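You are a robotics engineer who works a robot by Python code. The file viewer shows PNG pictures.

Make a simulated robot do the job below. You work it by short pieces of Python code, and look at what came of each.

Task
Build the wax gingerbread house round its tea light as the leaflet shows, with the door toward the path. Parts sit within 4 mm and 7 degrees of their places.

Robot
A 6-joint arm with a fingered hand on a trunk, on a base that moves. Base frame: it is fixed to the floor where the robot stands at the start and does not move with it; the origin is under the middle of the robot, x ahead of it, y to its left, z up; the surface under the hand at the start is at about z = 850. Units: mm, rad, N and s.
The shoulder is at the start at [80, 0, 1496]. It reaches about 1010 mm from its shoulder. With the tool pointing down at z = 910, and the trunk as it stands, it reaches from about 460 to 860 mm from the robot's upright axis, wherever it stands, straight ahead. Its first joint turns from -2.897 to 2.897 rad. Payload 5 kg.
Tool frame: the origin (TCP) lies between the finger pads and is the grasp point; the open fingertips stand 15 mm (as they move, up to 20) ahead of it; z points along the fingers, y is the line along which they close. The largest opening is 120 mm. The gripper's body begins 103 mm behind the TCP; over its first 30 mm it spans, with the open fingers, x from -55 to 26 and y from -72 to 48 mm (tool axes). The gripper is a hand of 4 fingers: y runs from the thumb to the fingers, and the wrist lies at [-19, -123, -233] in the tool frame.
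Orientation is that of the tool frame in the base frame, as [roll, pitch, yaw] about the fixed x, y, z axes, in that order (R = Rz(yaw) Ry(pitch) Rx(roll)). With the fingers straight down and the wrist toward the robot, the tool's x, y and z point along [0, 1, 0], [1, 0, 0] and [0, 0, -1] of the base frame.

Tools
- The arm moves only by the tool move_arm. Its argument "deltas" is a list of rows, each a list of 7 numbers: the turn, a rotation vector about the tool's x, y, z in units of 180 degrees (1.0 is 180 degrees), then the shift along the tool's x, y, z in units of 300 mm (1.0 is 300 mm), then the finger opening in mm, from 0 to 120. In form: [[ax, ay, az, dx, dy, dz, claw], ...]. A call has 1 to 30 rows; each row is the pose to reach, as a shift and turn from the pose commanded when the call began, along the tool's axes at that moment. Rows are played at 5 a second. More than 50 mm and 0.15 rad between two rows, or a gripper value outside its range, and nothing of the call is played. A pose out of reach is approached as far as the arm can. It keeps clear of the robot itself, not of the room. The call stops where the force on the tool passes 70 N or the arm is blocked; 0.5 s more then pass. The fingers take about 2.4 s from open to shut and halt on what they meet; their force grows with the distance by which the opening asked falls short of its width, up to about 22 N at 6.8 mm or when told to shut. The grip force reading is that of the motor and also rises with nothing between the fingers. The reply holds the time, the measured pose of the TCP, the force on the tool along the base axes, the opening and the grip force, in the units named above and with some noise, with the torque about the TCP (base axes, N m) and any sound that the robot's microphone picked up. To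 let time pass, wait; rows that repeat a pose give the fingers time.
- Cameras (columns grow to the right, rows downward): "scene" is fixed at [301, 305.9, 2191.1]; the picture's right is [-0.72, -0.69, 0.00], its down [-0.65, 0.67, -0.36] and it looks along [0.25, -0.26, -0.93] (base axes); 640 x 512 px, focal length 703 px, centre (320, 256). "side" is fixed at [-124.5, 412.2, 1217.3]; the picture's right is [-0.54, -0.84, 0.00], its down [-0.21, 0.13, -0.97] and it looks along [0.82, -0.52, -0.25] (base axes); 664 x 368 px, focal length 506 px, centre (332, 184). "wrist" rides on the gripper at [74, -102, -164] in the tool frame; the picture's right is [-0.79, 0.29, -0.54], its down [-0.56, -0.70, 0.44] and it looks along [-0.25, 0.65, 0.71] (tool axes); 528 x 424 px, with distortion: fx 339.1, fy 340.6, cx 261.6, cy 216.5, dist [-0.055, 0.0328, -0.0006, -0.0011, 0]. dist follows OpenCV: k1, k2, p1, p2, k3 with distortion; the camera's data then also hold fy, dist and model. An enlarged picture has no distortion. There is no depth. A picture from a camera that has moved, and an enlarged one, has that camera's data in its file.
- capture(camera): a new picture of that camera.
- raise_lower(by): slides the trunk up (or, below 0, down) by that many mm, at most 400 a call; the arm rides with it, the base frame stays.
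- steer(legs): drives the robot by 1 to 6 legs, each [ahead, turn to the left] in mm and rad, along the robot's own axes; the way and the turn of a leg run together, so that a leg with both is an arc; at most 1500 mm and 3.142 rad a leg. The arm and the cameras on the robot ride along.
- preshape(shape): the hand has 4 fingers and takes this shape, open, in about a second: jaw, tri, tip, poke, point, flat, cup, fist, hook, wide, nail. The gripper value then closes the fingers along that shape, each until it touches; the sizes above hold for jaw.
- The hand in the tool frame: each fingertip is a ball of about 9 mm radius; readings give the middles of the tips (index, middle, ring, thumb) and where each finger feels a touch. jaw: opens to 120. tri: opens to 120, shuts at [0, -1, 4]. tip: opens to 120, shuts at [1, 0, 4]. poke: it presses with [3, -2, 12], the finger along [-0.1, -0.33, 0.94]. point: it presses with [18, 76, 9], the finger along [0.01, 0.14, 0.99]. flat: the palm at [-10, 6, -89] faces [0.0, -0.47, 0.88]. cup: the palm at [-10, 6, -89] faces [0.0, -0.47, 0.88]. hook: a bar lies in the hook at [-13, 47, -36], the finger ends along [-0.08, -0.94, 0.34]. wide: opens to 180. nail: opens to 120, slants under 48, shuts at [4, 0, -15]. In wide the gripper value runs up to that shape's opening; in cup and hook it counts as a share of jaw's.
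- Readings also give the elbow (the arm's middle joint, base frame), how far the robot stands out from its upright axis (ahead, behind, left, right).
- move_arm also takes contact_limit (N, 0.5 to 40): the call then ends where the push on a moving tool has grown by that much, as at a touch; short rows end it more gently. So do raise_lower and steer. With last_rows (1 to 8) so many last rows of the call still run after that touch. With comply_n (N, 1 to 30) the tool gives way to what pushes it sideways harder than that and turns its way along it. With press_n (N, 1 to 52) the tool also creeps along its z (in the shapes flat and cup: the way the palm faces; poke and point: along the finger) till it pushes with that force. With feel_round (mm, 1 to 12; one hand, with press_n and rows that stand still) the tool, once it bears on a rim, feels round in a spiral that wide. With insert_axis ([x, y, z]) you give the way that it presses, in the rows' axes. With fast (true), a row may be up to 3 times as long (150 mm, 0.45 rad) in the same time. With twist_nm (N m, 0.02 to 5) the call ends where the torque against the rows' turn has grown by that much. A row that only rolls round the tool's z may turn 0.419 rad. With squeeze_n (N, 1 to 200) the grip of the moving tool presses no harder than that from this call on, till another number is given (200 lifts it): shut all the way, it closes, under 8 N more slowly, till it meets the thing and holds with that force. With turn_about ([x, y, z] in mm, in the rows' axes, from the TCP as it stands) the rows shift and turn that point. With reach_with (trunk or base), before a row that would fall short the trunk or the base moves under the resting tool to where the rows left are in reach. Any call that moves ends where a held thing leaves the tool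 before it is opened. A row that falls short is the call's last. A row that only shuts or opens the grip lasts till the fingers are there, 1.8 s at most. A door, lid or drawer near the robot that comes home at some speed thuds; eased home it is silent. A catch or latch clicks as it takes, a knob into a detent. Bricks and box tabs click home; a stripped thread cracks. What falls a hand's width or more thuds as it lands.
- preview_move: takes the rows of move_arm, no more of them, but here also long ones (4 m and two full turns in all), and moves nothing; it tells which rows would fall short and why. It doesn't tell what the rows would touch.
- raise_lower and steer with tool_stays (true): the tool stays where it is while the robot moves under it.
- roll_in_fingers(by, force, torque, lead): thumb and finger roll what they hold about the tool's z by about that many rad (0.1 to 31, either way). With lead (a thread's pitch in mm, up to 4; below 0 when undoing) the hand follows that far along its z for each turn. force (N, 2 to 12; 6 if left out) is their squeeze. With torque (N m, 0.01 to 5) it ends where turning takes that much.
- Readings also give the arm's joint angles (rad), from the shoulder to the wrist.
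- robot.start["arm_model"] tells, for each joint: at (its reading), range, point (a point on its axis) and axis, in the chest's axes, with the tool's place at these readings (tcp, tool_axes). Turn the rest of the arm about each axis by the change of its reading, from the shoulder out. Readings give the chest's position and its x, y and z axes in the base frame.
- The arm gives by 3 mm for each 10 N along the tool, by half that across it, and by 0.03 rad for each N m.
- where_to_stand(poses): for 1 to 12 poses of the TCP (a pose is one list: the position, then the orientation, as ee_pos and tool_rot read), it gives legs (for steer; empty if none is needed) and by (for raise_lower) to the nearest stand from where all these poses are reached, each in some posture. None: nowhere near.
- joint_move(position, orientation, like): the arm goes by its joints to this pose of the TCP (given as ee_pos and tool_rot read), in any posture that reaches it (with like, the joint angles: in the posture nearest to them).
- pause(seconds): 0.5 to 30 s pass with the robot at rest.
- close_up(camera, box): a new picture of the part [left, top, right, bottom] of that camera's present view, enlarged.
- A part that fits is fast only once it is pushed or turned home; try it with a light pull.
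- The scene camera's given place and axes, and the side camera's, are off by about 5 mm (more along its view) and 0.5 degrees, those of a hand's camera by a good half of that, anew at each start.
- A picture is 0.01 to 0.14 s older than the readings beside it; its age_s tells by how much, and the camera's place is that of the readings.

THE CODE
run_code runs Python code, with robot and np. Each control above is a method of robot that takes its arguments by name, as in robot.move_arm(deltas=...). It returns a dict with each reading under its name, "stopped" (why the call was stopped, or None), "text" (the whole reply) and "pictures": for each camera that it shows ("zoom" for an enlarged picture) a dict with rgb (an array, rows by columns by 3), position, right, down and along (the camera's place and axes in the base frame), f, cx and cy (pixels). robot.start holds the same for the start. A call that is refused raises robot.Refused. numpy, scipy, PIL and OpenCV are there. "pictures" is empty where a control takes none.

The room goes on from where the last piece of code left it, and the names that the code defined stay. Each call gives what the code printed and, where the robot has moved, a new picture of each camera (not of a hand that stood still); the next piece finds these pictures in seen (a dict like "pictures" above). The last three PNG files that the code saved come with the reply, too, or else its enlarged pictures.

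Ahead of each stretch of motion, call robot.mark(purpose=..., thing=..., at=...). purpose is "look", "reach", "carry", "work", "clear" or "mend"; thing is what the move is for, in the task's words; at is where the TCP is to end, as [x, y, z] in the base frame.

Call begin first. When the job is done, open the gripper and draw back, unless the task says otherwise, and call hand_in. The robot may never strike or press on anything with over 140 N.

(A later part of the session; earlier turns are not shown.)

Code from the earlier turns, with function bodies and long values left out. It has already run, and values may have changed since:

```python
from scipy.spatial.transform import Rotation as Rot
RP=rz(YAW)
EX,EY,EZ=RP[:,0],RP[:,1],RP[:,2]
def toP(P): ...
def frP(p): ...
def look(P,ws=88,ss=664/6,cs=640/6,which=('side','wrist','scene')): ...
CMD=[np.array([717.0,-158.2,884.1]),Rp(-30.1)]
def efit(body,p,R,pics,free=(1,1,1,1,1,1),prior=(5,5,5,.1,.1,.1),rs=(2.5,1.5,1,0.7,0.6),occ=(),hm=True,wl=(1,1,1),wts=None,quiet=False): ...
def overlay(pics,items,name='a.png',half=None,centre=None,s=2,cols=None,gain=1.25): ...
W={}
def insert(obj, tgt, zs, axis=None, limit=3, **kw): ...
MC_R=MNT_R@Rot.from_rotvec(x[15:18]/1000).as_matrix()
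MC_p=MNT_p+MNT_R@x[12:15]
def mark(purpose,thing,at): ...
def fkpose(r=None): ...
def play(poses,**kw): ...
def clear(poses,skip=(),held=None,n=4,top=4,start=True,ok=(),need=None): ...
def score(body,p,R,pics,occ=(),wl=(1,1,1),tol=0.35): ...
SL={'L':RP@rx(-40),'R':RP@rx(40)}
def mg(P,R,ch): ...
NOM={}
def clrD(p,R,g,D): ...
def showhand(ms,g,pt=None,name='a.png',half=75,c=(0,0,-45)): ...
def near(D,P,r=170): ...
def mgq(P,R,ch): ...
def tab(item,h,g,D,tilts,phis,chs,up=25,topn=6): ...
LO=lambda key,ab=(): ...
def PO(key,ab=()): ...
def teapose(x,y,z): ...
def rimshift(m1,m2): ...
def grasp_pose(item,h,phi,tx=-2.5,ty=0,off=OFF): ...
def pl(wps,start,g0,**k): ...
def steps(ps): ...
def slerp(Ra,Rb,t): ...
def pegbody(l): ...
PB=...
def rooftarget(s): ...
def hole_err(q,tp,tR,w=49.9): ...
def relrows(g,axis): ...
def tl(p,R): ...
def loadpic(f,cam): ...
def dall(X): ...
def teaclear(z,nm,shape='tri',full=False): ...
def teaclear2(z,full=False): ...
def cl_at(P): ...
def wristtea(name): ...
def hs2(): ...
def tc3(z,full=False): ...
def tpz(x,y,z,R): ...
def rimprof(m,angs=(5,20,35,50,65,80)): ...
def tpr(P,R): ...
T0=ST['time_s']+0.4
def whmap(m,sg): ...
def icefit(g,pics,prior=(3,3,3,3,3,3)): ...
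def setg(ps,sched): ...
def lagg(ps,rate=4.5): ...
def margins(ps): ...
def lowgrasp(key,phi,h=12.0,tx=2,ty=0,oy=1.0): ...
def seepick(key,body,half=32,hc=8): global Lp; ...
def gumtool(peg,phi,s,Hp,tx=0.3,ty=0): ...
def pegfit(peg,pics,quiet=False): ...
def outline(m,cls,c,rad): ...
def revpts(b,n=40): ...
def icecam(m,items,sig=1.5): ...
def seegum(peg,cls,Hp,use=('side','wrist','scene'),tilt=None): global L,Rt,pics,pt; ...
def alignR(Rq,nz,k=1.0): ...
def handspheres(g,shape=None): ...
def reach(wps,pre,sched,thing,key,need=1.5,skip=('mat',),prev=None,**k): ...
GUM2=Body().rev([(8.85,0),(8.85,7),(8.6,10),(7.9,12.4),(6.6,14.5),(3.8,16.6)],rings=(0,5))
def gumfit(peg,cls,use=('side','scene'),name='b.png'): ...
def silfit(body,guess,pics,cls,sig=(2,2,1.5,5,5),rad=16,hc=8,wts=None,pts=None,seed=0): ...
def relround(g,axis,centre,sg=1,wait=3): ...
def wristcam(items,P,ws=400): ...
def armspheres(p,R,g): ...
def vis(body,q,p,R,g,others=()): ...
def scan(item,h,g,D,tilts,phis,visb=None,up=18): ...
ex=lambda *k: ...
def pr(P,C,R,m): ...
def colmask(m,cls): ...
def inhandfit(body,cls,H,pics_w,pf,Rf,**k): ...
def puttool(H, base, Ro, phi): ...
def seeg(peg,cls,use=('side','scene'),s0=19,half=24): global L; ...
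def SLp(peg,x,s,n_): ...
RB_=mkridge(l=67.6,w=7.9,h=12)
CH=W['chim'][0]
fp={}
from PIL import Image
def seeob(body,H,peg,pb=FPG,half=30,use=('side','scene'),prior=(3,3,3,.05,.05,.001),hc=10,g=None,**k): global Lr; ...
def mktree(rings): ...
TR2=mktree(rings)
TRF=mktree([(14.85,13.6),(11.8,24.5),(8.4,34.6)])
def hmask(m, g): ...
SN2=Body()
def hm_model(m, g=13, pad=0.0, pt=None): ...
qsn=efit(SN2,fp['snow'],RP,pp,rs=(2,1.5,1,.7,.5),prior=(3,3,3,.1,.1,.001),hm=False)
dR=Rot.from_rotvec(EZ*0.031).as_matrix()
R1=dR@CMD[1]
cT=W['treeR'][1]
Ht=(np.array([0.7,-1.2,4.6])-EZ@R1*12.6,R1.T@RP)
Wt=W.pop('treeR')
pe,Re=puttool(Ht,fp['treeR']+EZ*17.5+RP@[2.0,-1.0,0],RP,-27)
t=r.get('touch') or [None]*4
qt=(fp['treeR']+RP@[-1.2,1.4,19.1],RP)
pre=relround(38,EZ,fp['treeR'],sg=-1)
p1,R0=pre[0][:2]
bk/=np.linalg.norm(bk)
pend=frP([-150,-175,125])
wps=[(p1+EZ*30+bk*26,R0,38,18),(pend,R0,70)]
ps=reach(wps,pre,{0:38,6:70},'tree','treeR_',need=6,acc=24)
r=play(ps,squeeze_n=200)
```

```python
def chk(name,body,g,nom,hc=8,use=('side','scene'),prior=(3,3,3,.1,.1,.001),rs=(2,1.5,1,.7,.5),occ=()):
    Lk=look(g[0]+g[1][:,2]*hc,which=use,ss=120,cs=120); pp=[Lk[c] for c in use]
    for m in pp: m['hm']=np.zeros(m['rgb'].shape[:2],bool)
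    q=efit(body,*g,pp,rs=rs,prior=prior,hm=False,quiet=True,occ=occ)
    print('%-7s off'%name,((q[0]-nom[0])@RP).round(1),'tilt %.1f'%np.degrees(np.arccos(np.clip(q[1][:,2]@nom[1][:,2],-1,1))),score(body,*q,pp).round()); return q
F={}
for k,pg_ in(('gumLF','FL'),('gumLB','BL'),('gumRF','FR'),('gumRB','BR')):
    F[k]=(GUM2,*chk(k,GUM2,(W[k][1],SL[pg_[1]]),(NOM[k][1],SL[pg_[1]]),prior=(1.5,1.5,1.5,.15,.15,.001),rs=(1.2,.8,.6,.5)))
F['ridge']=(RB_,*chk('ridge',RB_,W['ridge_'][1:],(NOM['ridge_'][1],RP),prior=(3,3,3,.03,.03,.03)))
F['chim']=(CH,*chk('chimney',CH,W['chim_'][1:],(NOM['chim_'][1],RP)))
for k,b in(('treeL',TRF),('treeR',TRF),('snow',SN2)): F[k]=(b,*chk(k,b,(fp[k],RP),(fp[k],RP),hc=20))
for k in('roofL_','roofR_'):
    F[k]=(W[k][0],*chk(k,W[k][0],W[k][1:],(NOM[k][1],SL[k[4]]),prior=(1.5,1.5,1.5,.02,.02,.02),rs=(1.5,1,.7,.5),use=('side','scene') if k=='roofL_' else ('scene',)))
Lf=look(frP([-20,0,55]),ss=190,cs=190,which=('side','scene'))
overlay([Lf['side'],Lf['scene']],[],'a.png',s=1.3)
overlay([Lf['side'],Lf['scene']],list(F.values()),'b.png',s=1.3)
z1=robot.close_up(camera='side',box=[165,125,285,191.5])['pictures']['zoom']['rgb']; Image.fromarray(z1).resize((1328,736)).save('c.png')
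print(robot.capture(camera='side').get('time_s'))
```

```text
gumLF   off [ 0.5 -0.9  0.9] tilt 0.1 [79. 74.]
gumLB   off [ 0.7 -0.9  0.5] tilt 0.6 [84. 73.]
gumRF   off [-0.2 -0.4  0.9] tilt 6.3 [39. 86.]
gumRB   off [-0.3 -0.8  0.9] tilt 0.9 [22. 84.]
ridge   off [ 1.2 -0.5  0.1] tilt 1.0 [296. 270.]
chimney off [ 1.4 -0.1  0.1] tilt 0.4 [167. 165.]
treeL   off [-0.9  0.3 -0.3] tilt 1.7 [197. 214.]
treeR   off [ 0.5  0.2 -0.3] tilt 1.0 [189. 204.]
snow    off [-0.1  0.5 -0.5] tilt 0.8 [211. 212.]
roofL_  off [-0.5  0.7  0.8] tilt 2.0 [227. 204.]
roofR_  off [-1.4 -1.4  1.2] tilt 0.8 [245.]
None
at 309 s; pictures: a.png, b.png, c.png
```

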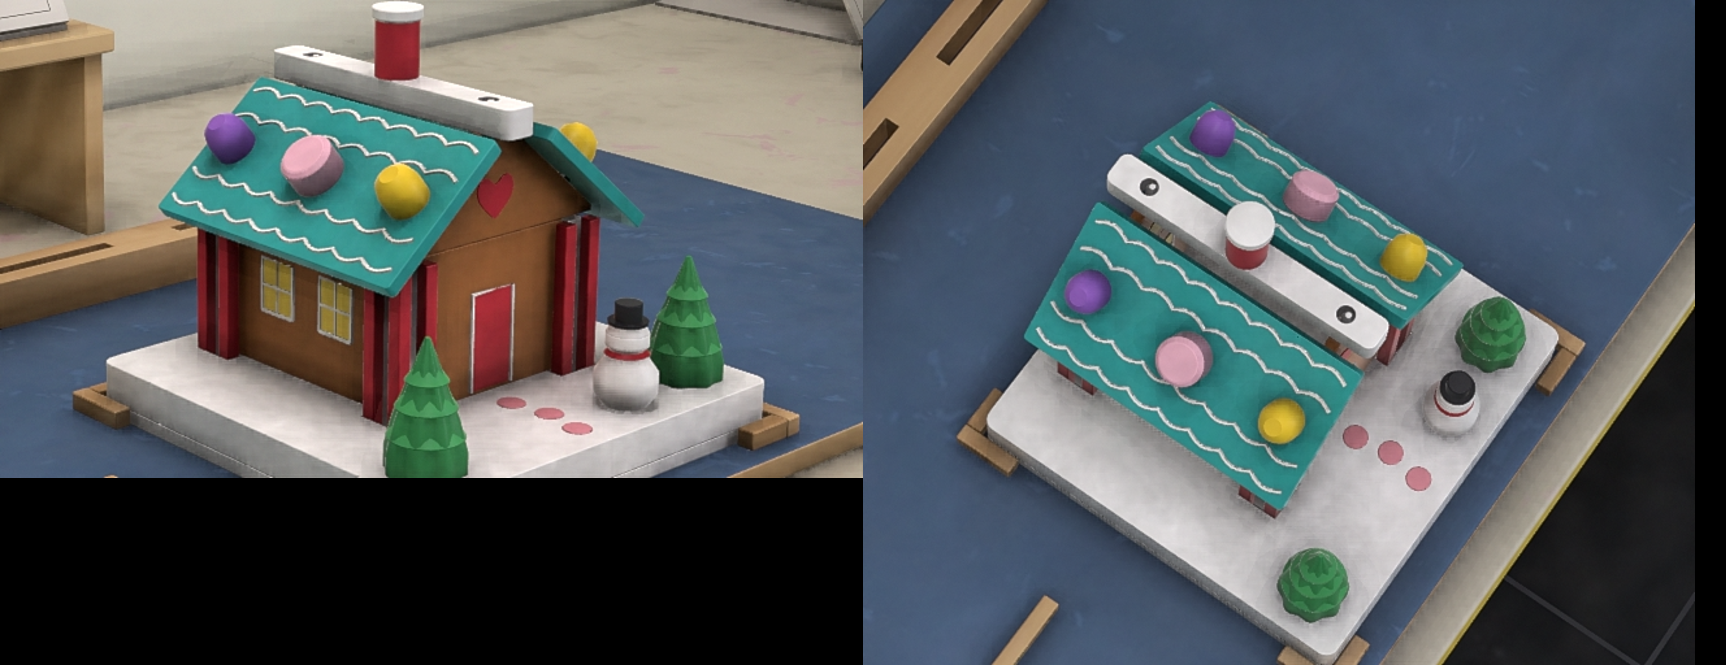

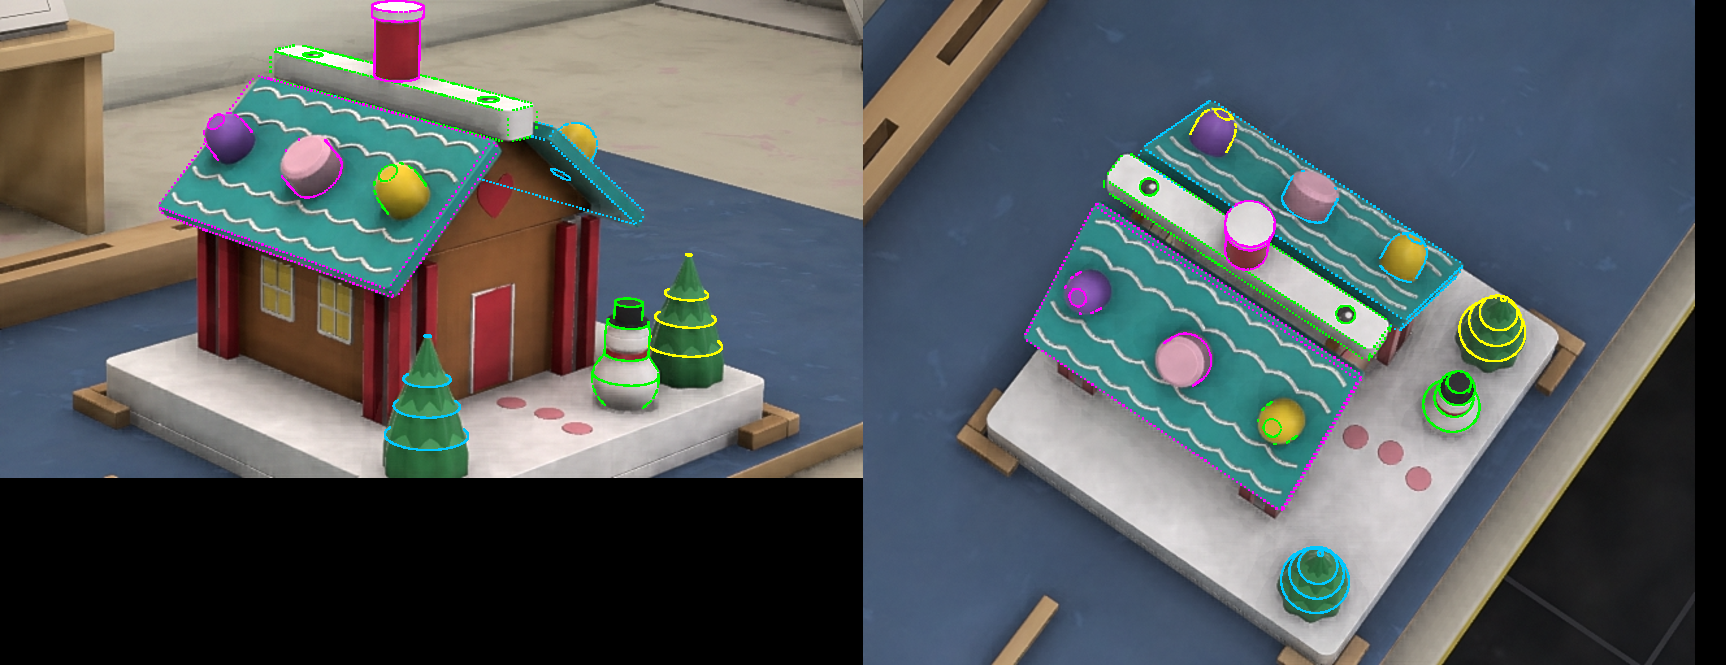

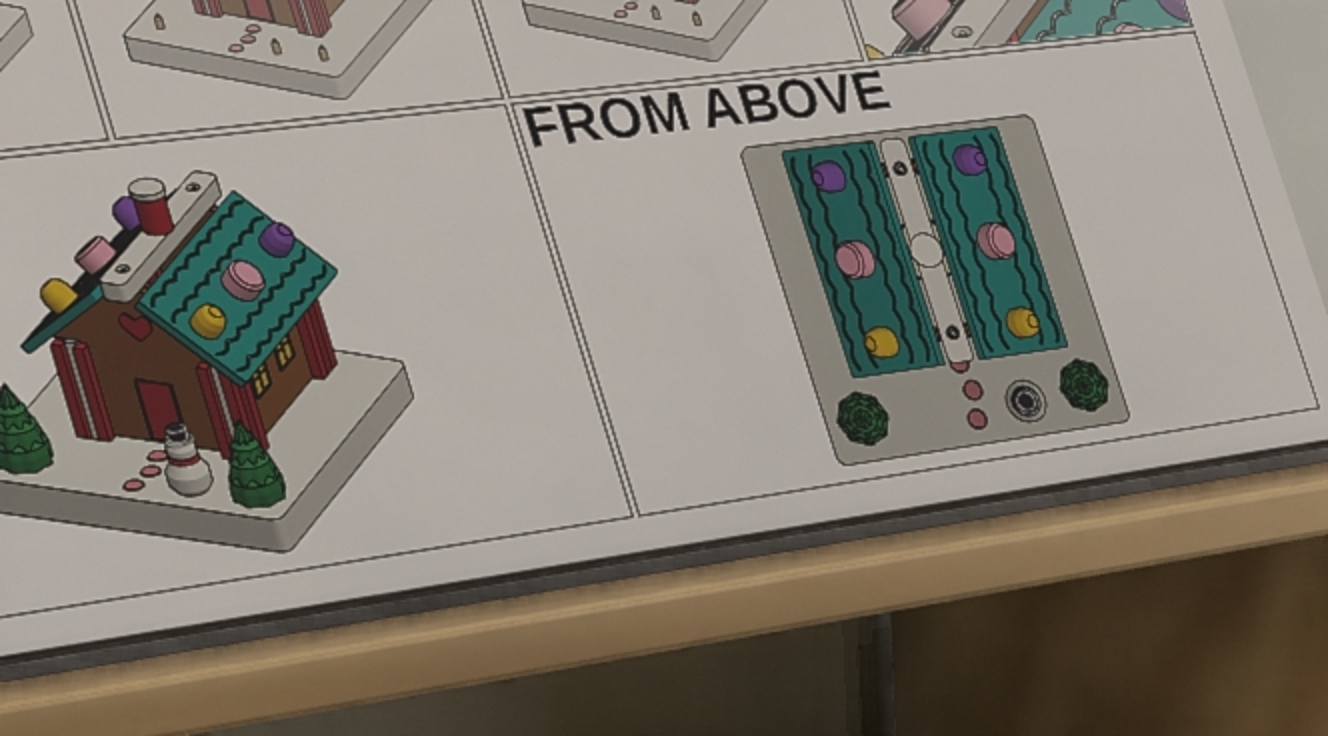

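```python
pf,Rf=fkpose(); nR=SL['R'][:,2]
Lw=look(W['roofR_'][1],ws=240,which=('wrist',))['wrist']; Lw['C'],Lw['R']=pf+Rf@MC_p,Rf@MC_R
z=icecam(Lw,[W['roofR_']])
for k in('gumRF','gumRB'):
    g=(F[k][1],SL['R']); Lk=look(g[0]+nR*8,ws=88); Lk['wrist']['C'],Lk['wrist']['R']=Lw['C'].copy(),Lw['R'].copy()
    for m in Lk.values(): m['hm']=np.zeros(m['rgb'].shape[:2],bool)
    for use in(('scene',),('wrist',),('side','wrist','scene')):
        pp=[Lk[c] for c in use]; res=[]; rg=np.random.default_rng(0)
        for i in range(14):
            dR=Rot.from_rotvec(SL['R']@np.radians(np.r_[rg.normal(size=2)*4,0])).as_matrix(); R_=dR@g[1]
            q=efit(GUM2,g[0]+nR*8-R_[:,2]*8+rg.normal(size=3)*0.4,R_,pp,rs=(1,.7,.5,.4),prior=(1.5,1.5,1.5,.2,.2,.001),hm=False,quiet=True); res.append((score(GUM2,*q,pp).sum(),q))
        res.sort(key=lambda a:-a[0]); q=res[0][1]
        print(k,use,[(round(s),np.degrees(q_[1][:,2]@SL['R'])[:2].round(1).tolist()) for s,q_ in res[:3]],((q[0]-PB[k[4]+'R'])@SL['R']).round(1))
    overlay([Lk[c] for c in('side','wrist','scene')],[(GUM2,q[0],alignR(q[1],nR))],'a.png' if k=='gumRF' else 'b.png',half=16,centre=q[0]+nR*8,gain=1.2)
```

```text
ice cam shift [ 2.02  1.92 -2.66] score 294
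gumRF ('scene',) [(86, [1.1, -6.3]), (86, [1.1, -6.5]), (86, [1.2, -6.3])] [-0.2 -0.5  5.3]
gumRF ('wrist',) [(79, [-3.9, 1.3]), (78, [-3.5, 1.2]), (78, [-3.8, 1.3])] [-0.2  0.1  7.8]
gumRF ('side', 'wrist', 'scene') [(152, [0.6, -0.6]), (152, [0.7, -0.8]), (152, [0.9, -0.6])] [-0.3  0.1  6.4]
gumRB ('scene',) [(88, [1.6, -5.9]), (88, [1.8, -6.5]), (88, [1.9, -6.5])] [ 1.  -5.4  2.8]
gumRB ('wrist',) [(80, [2.9, -2.0]), (80, [4.1, -1.1]), (80, [-2.8, 0.3])] [ 4.4 -1.6  2.8]
gumRB ('side', 'wrist', 'scene') [(177, [0.4, -0.8]), (177, [0.5, -0.7]), (176, [0.2, -0.8])] [-0.2 -0.4  5.9]
at 309 s; pictures: a.png, b.png
```

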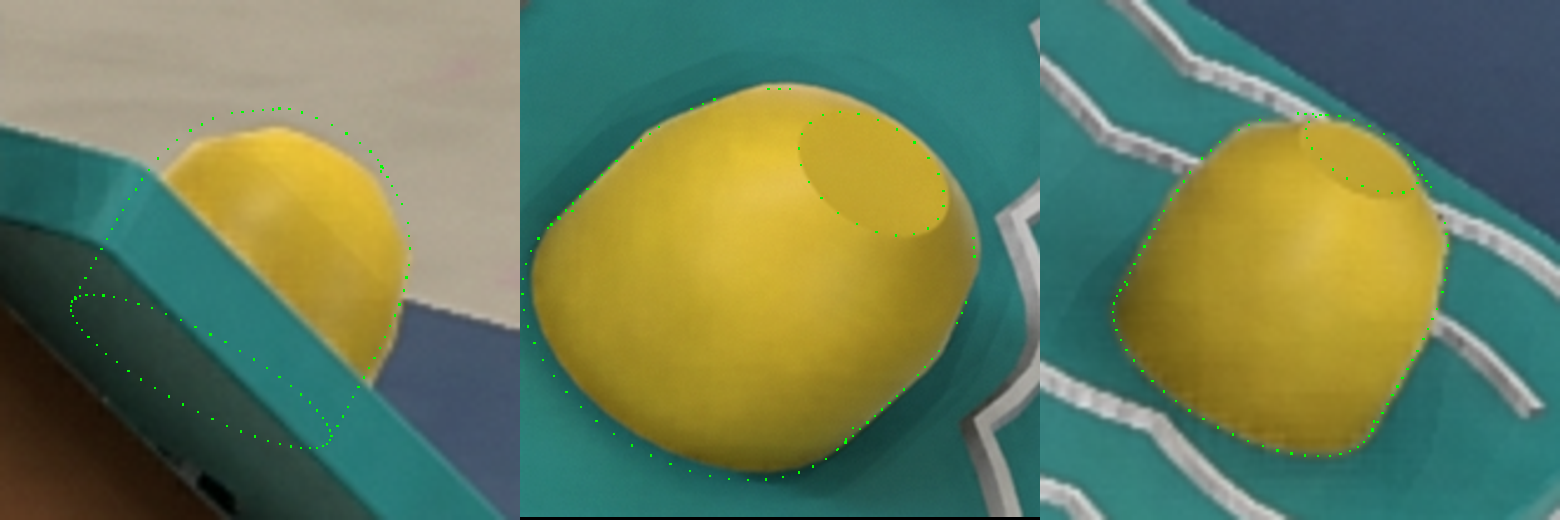

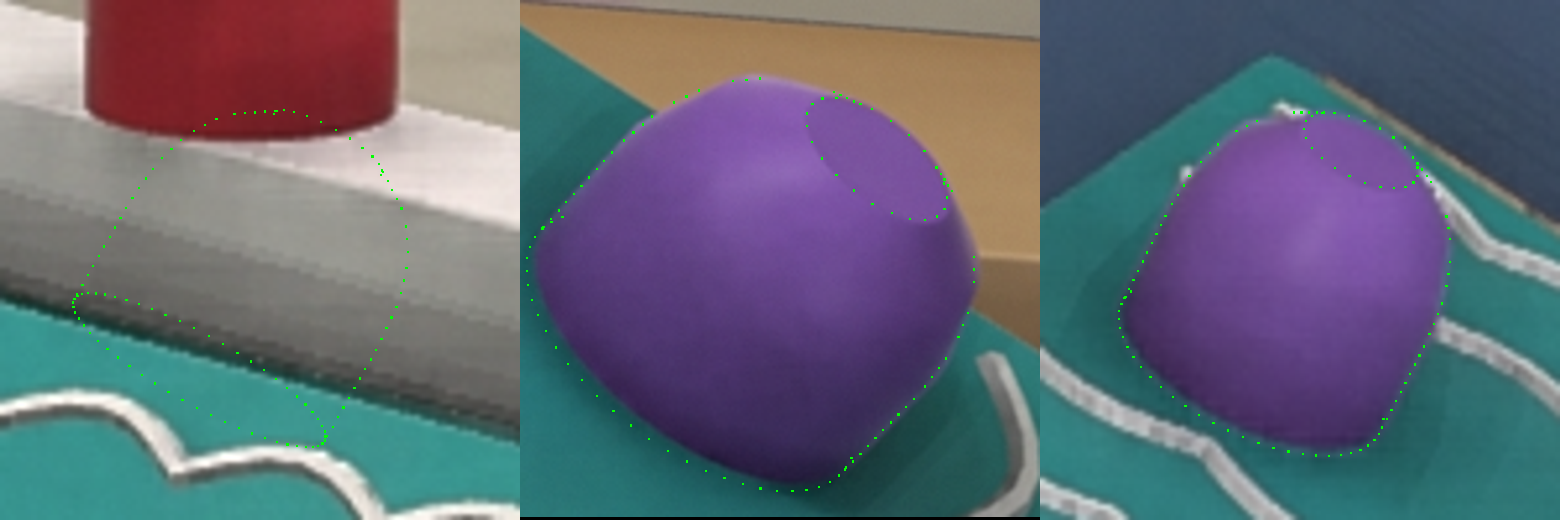

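Request:
hand_in()

```text
Handed in.
```

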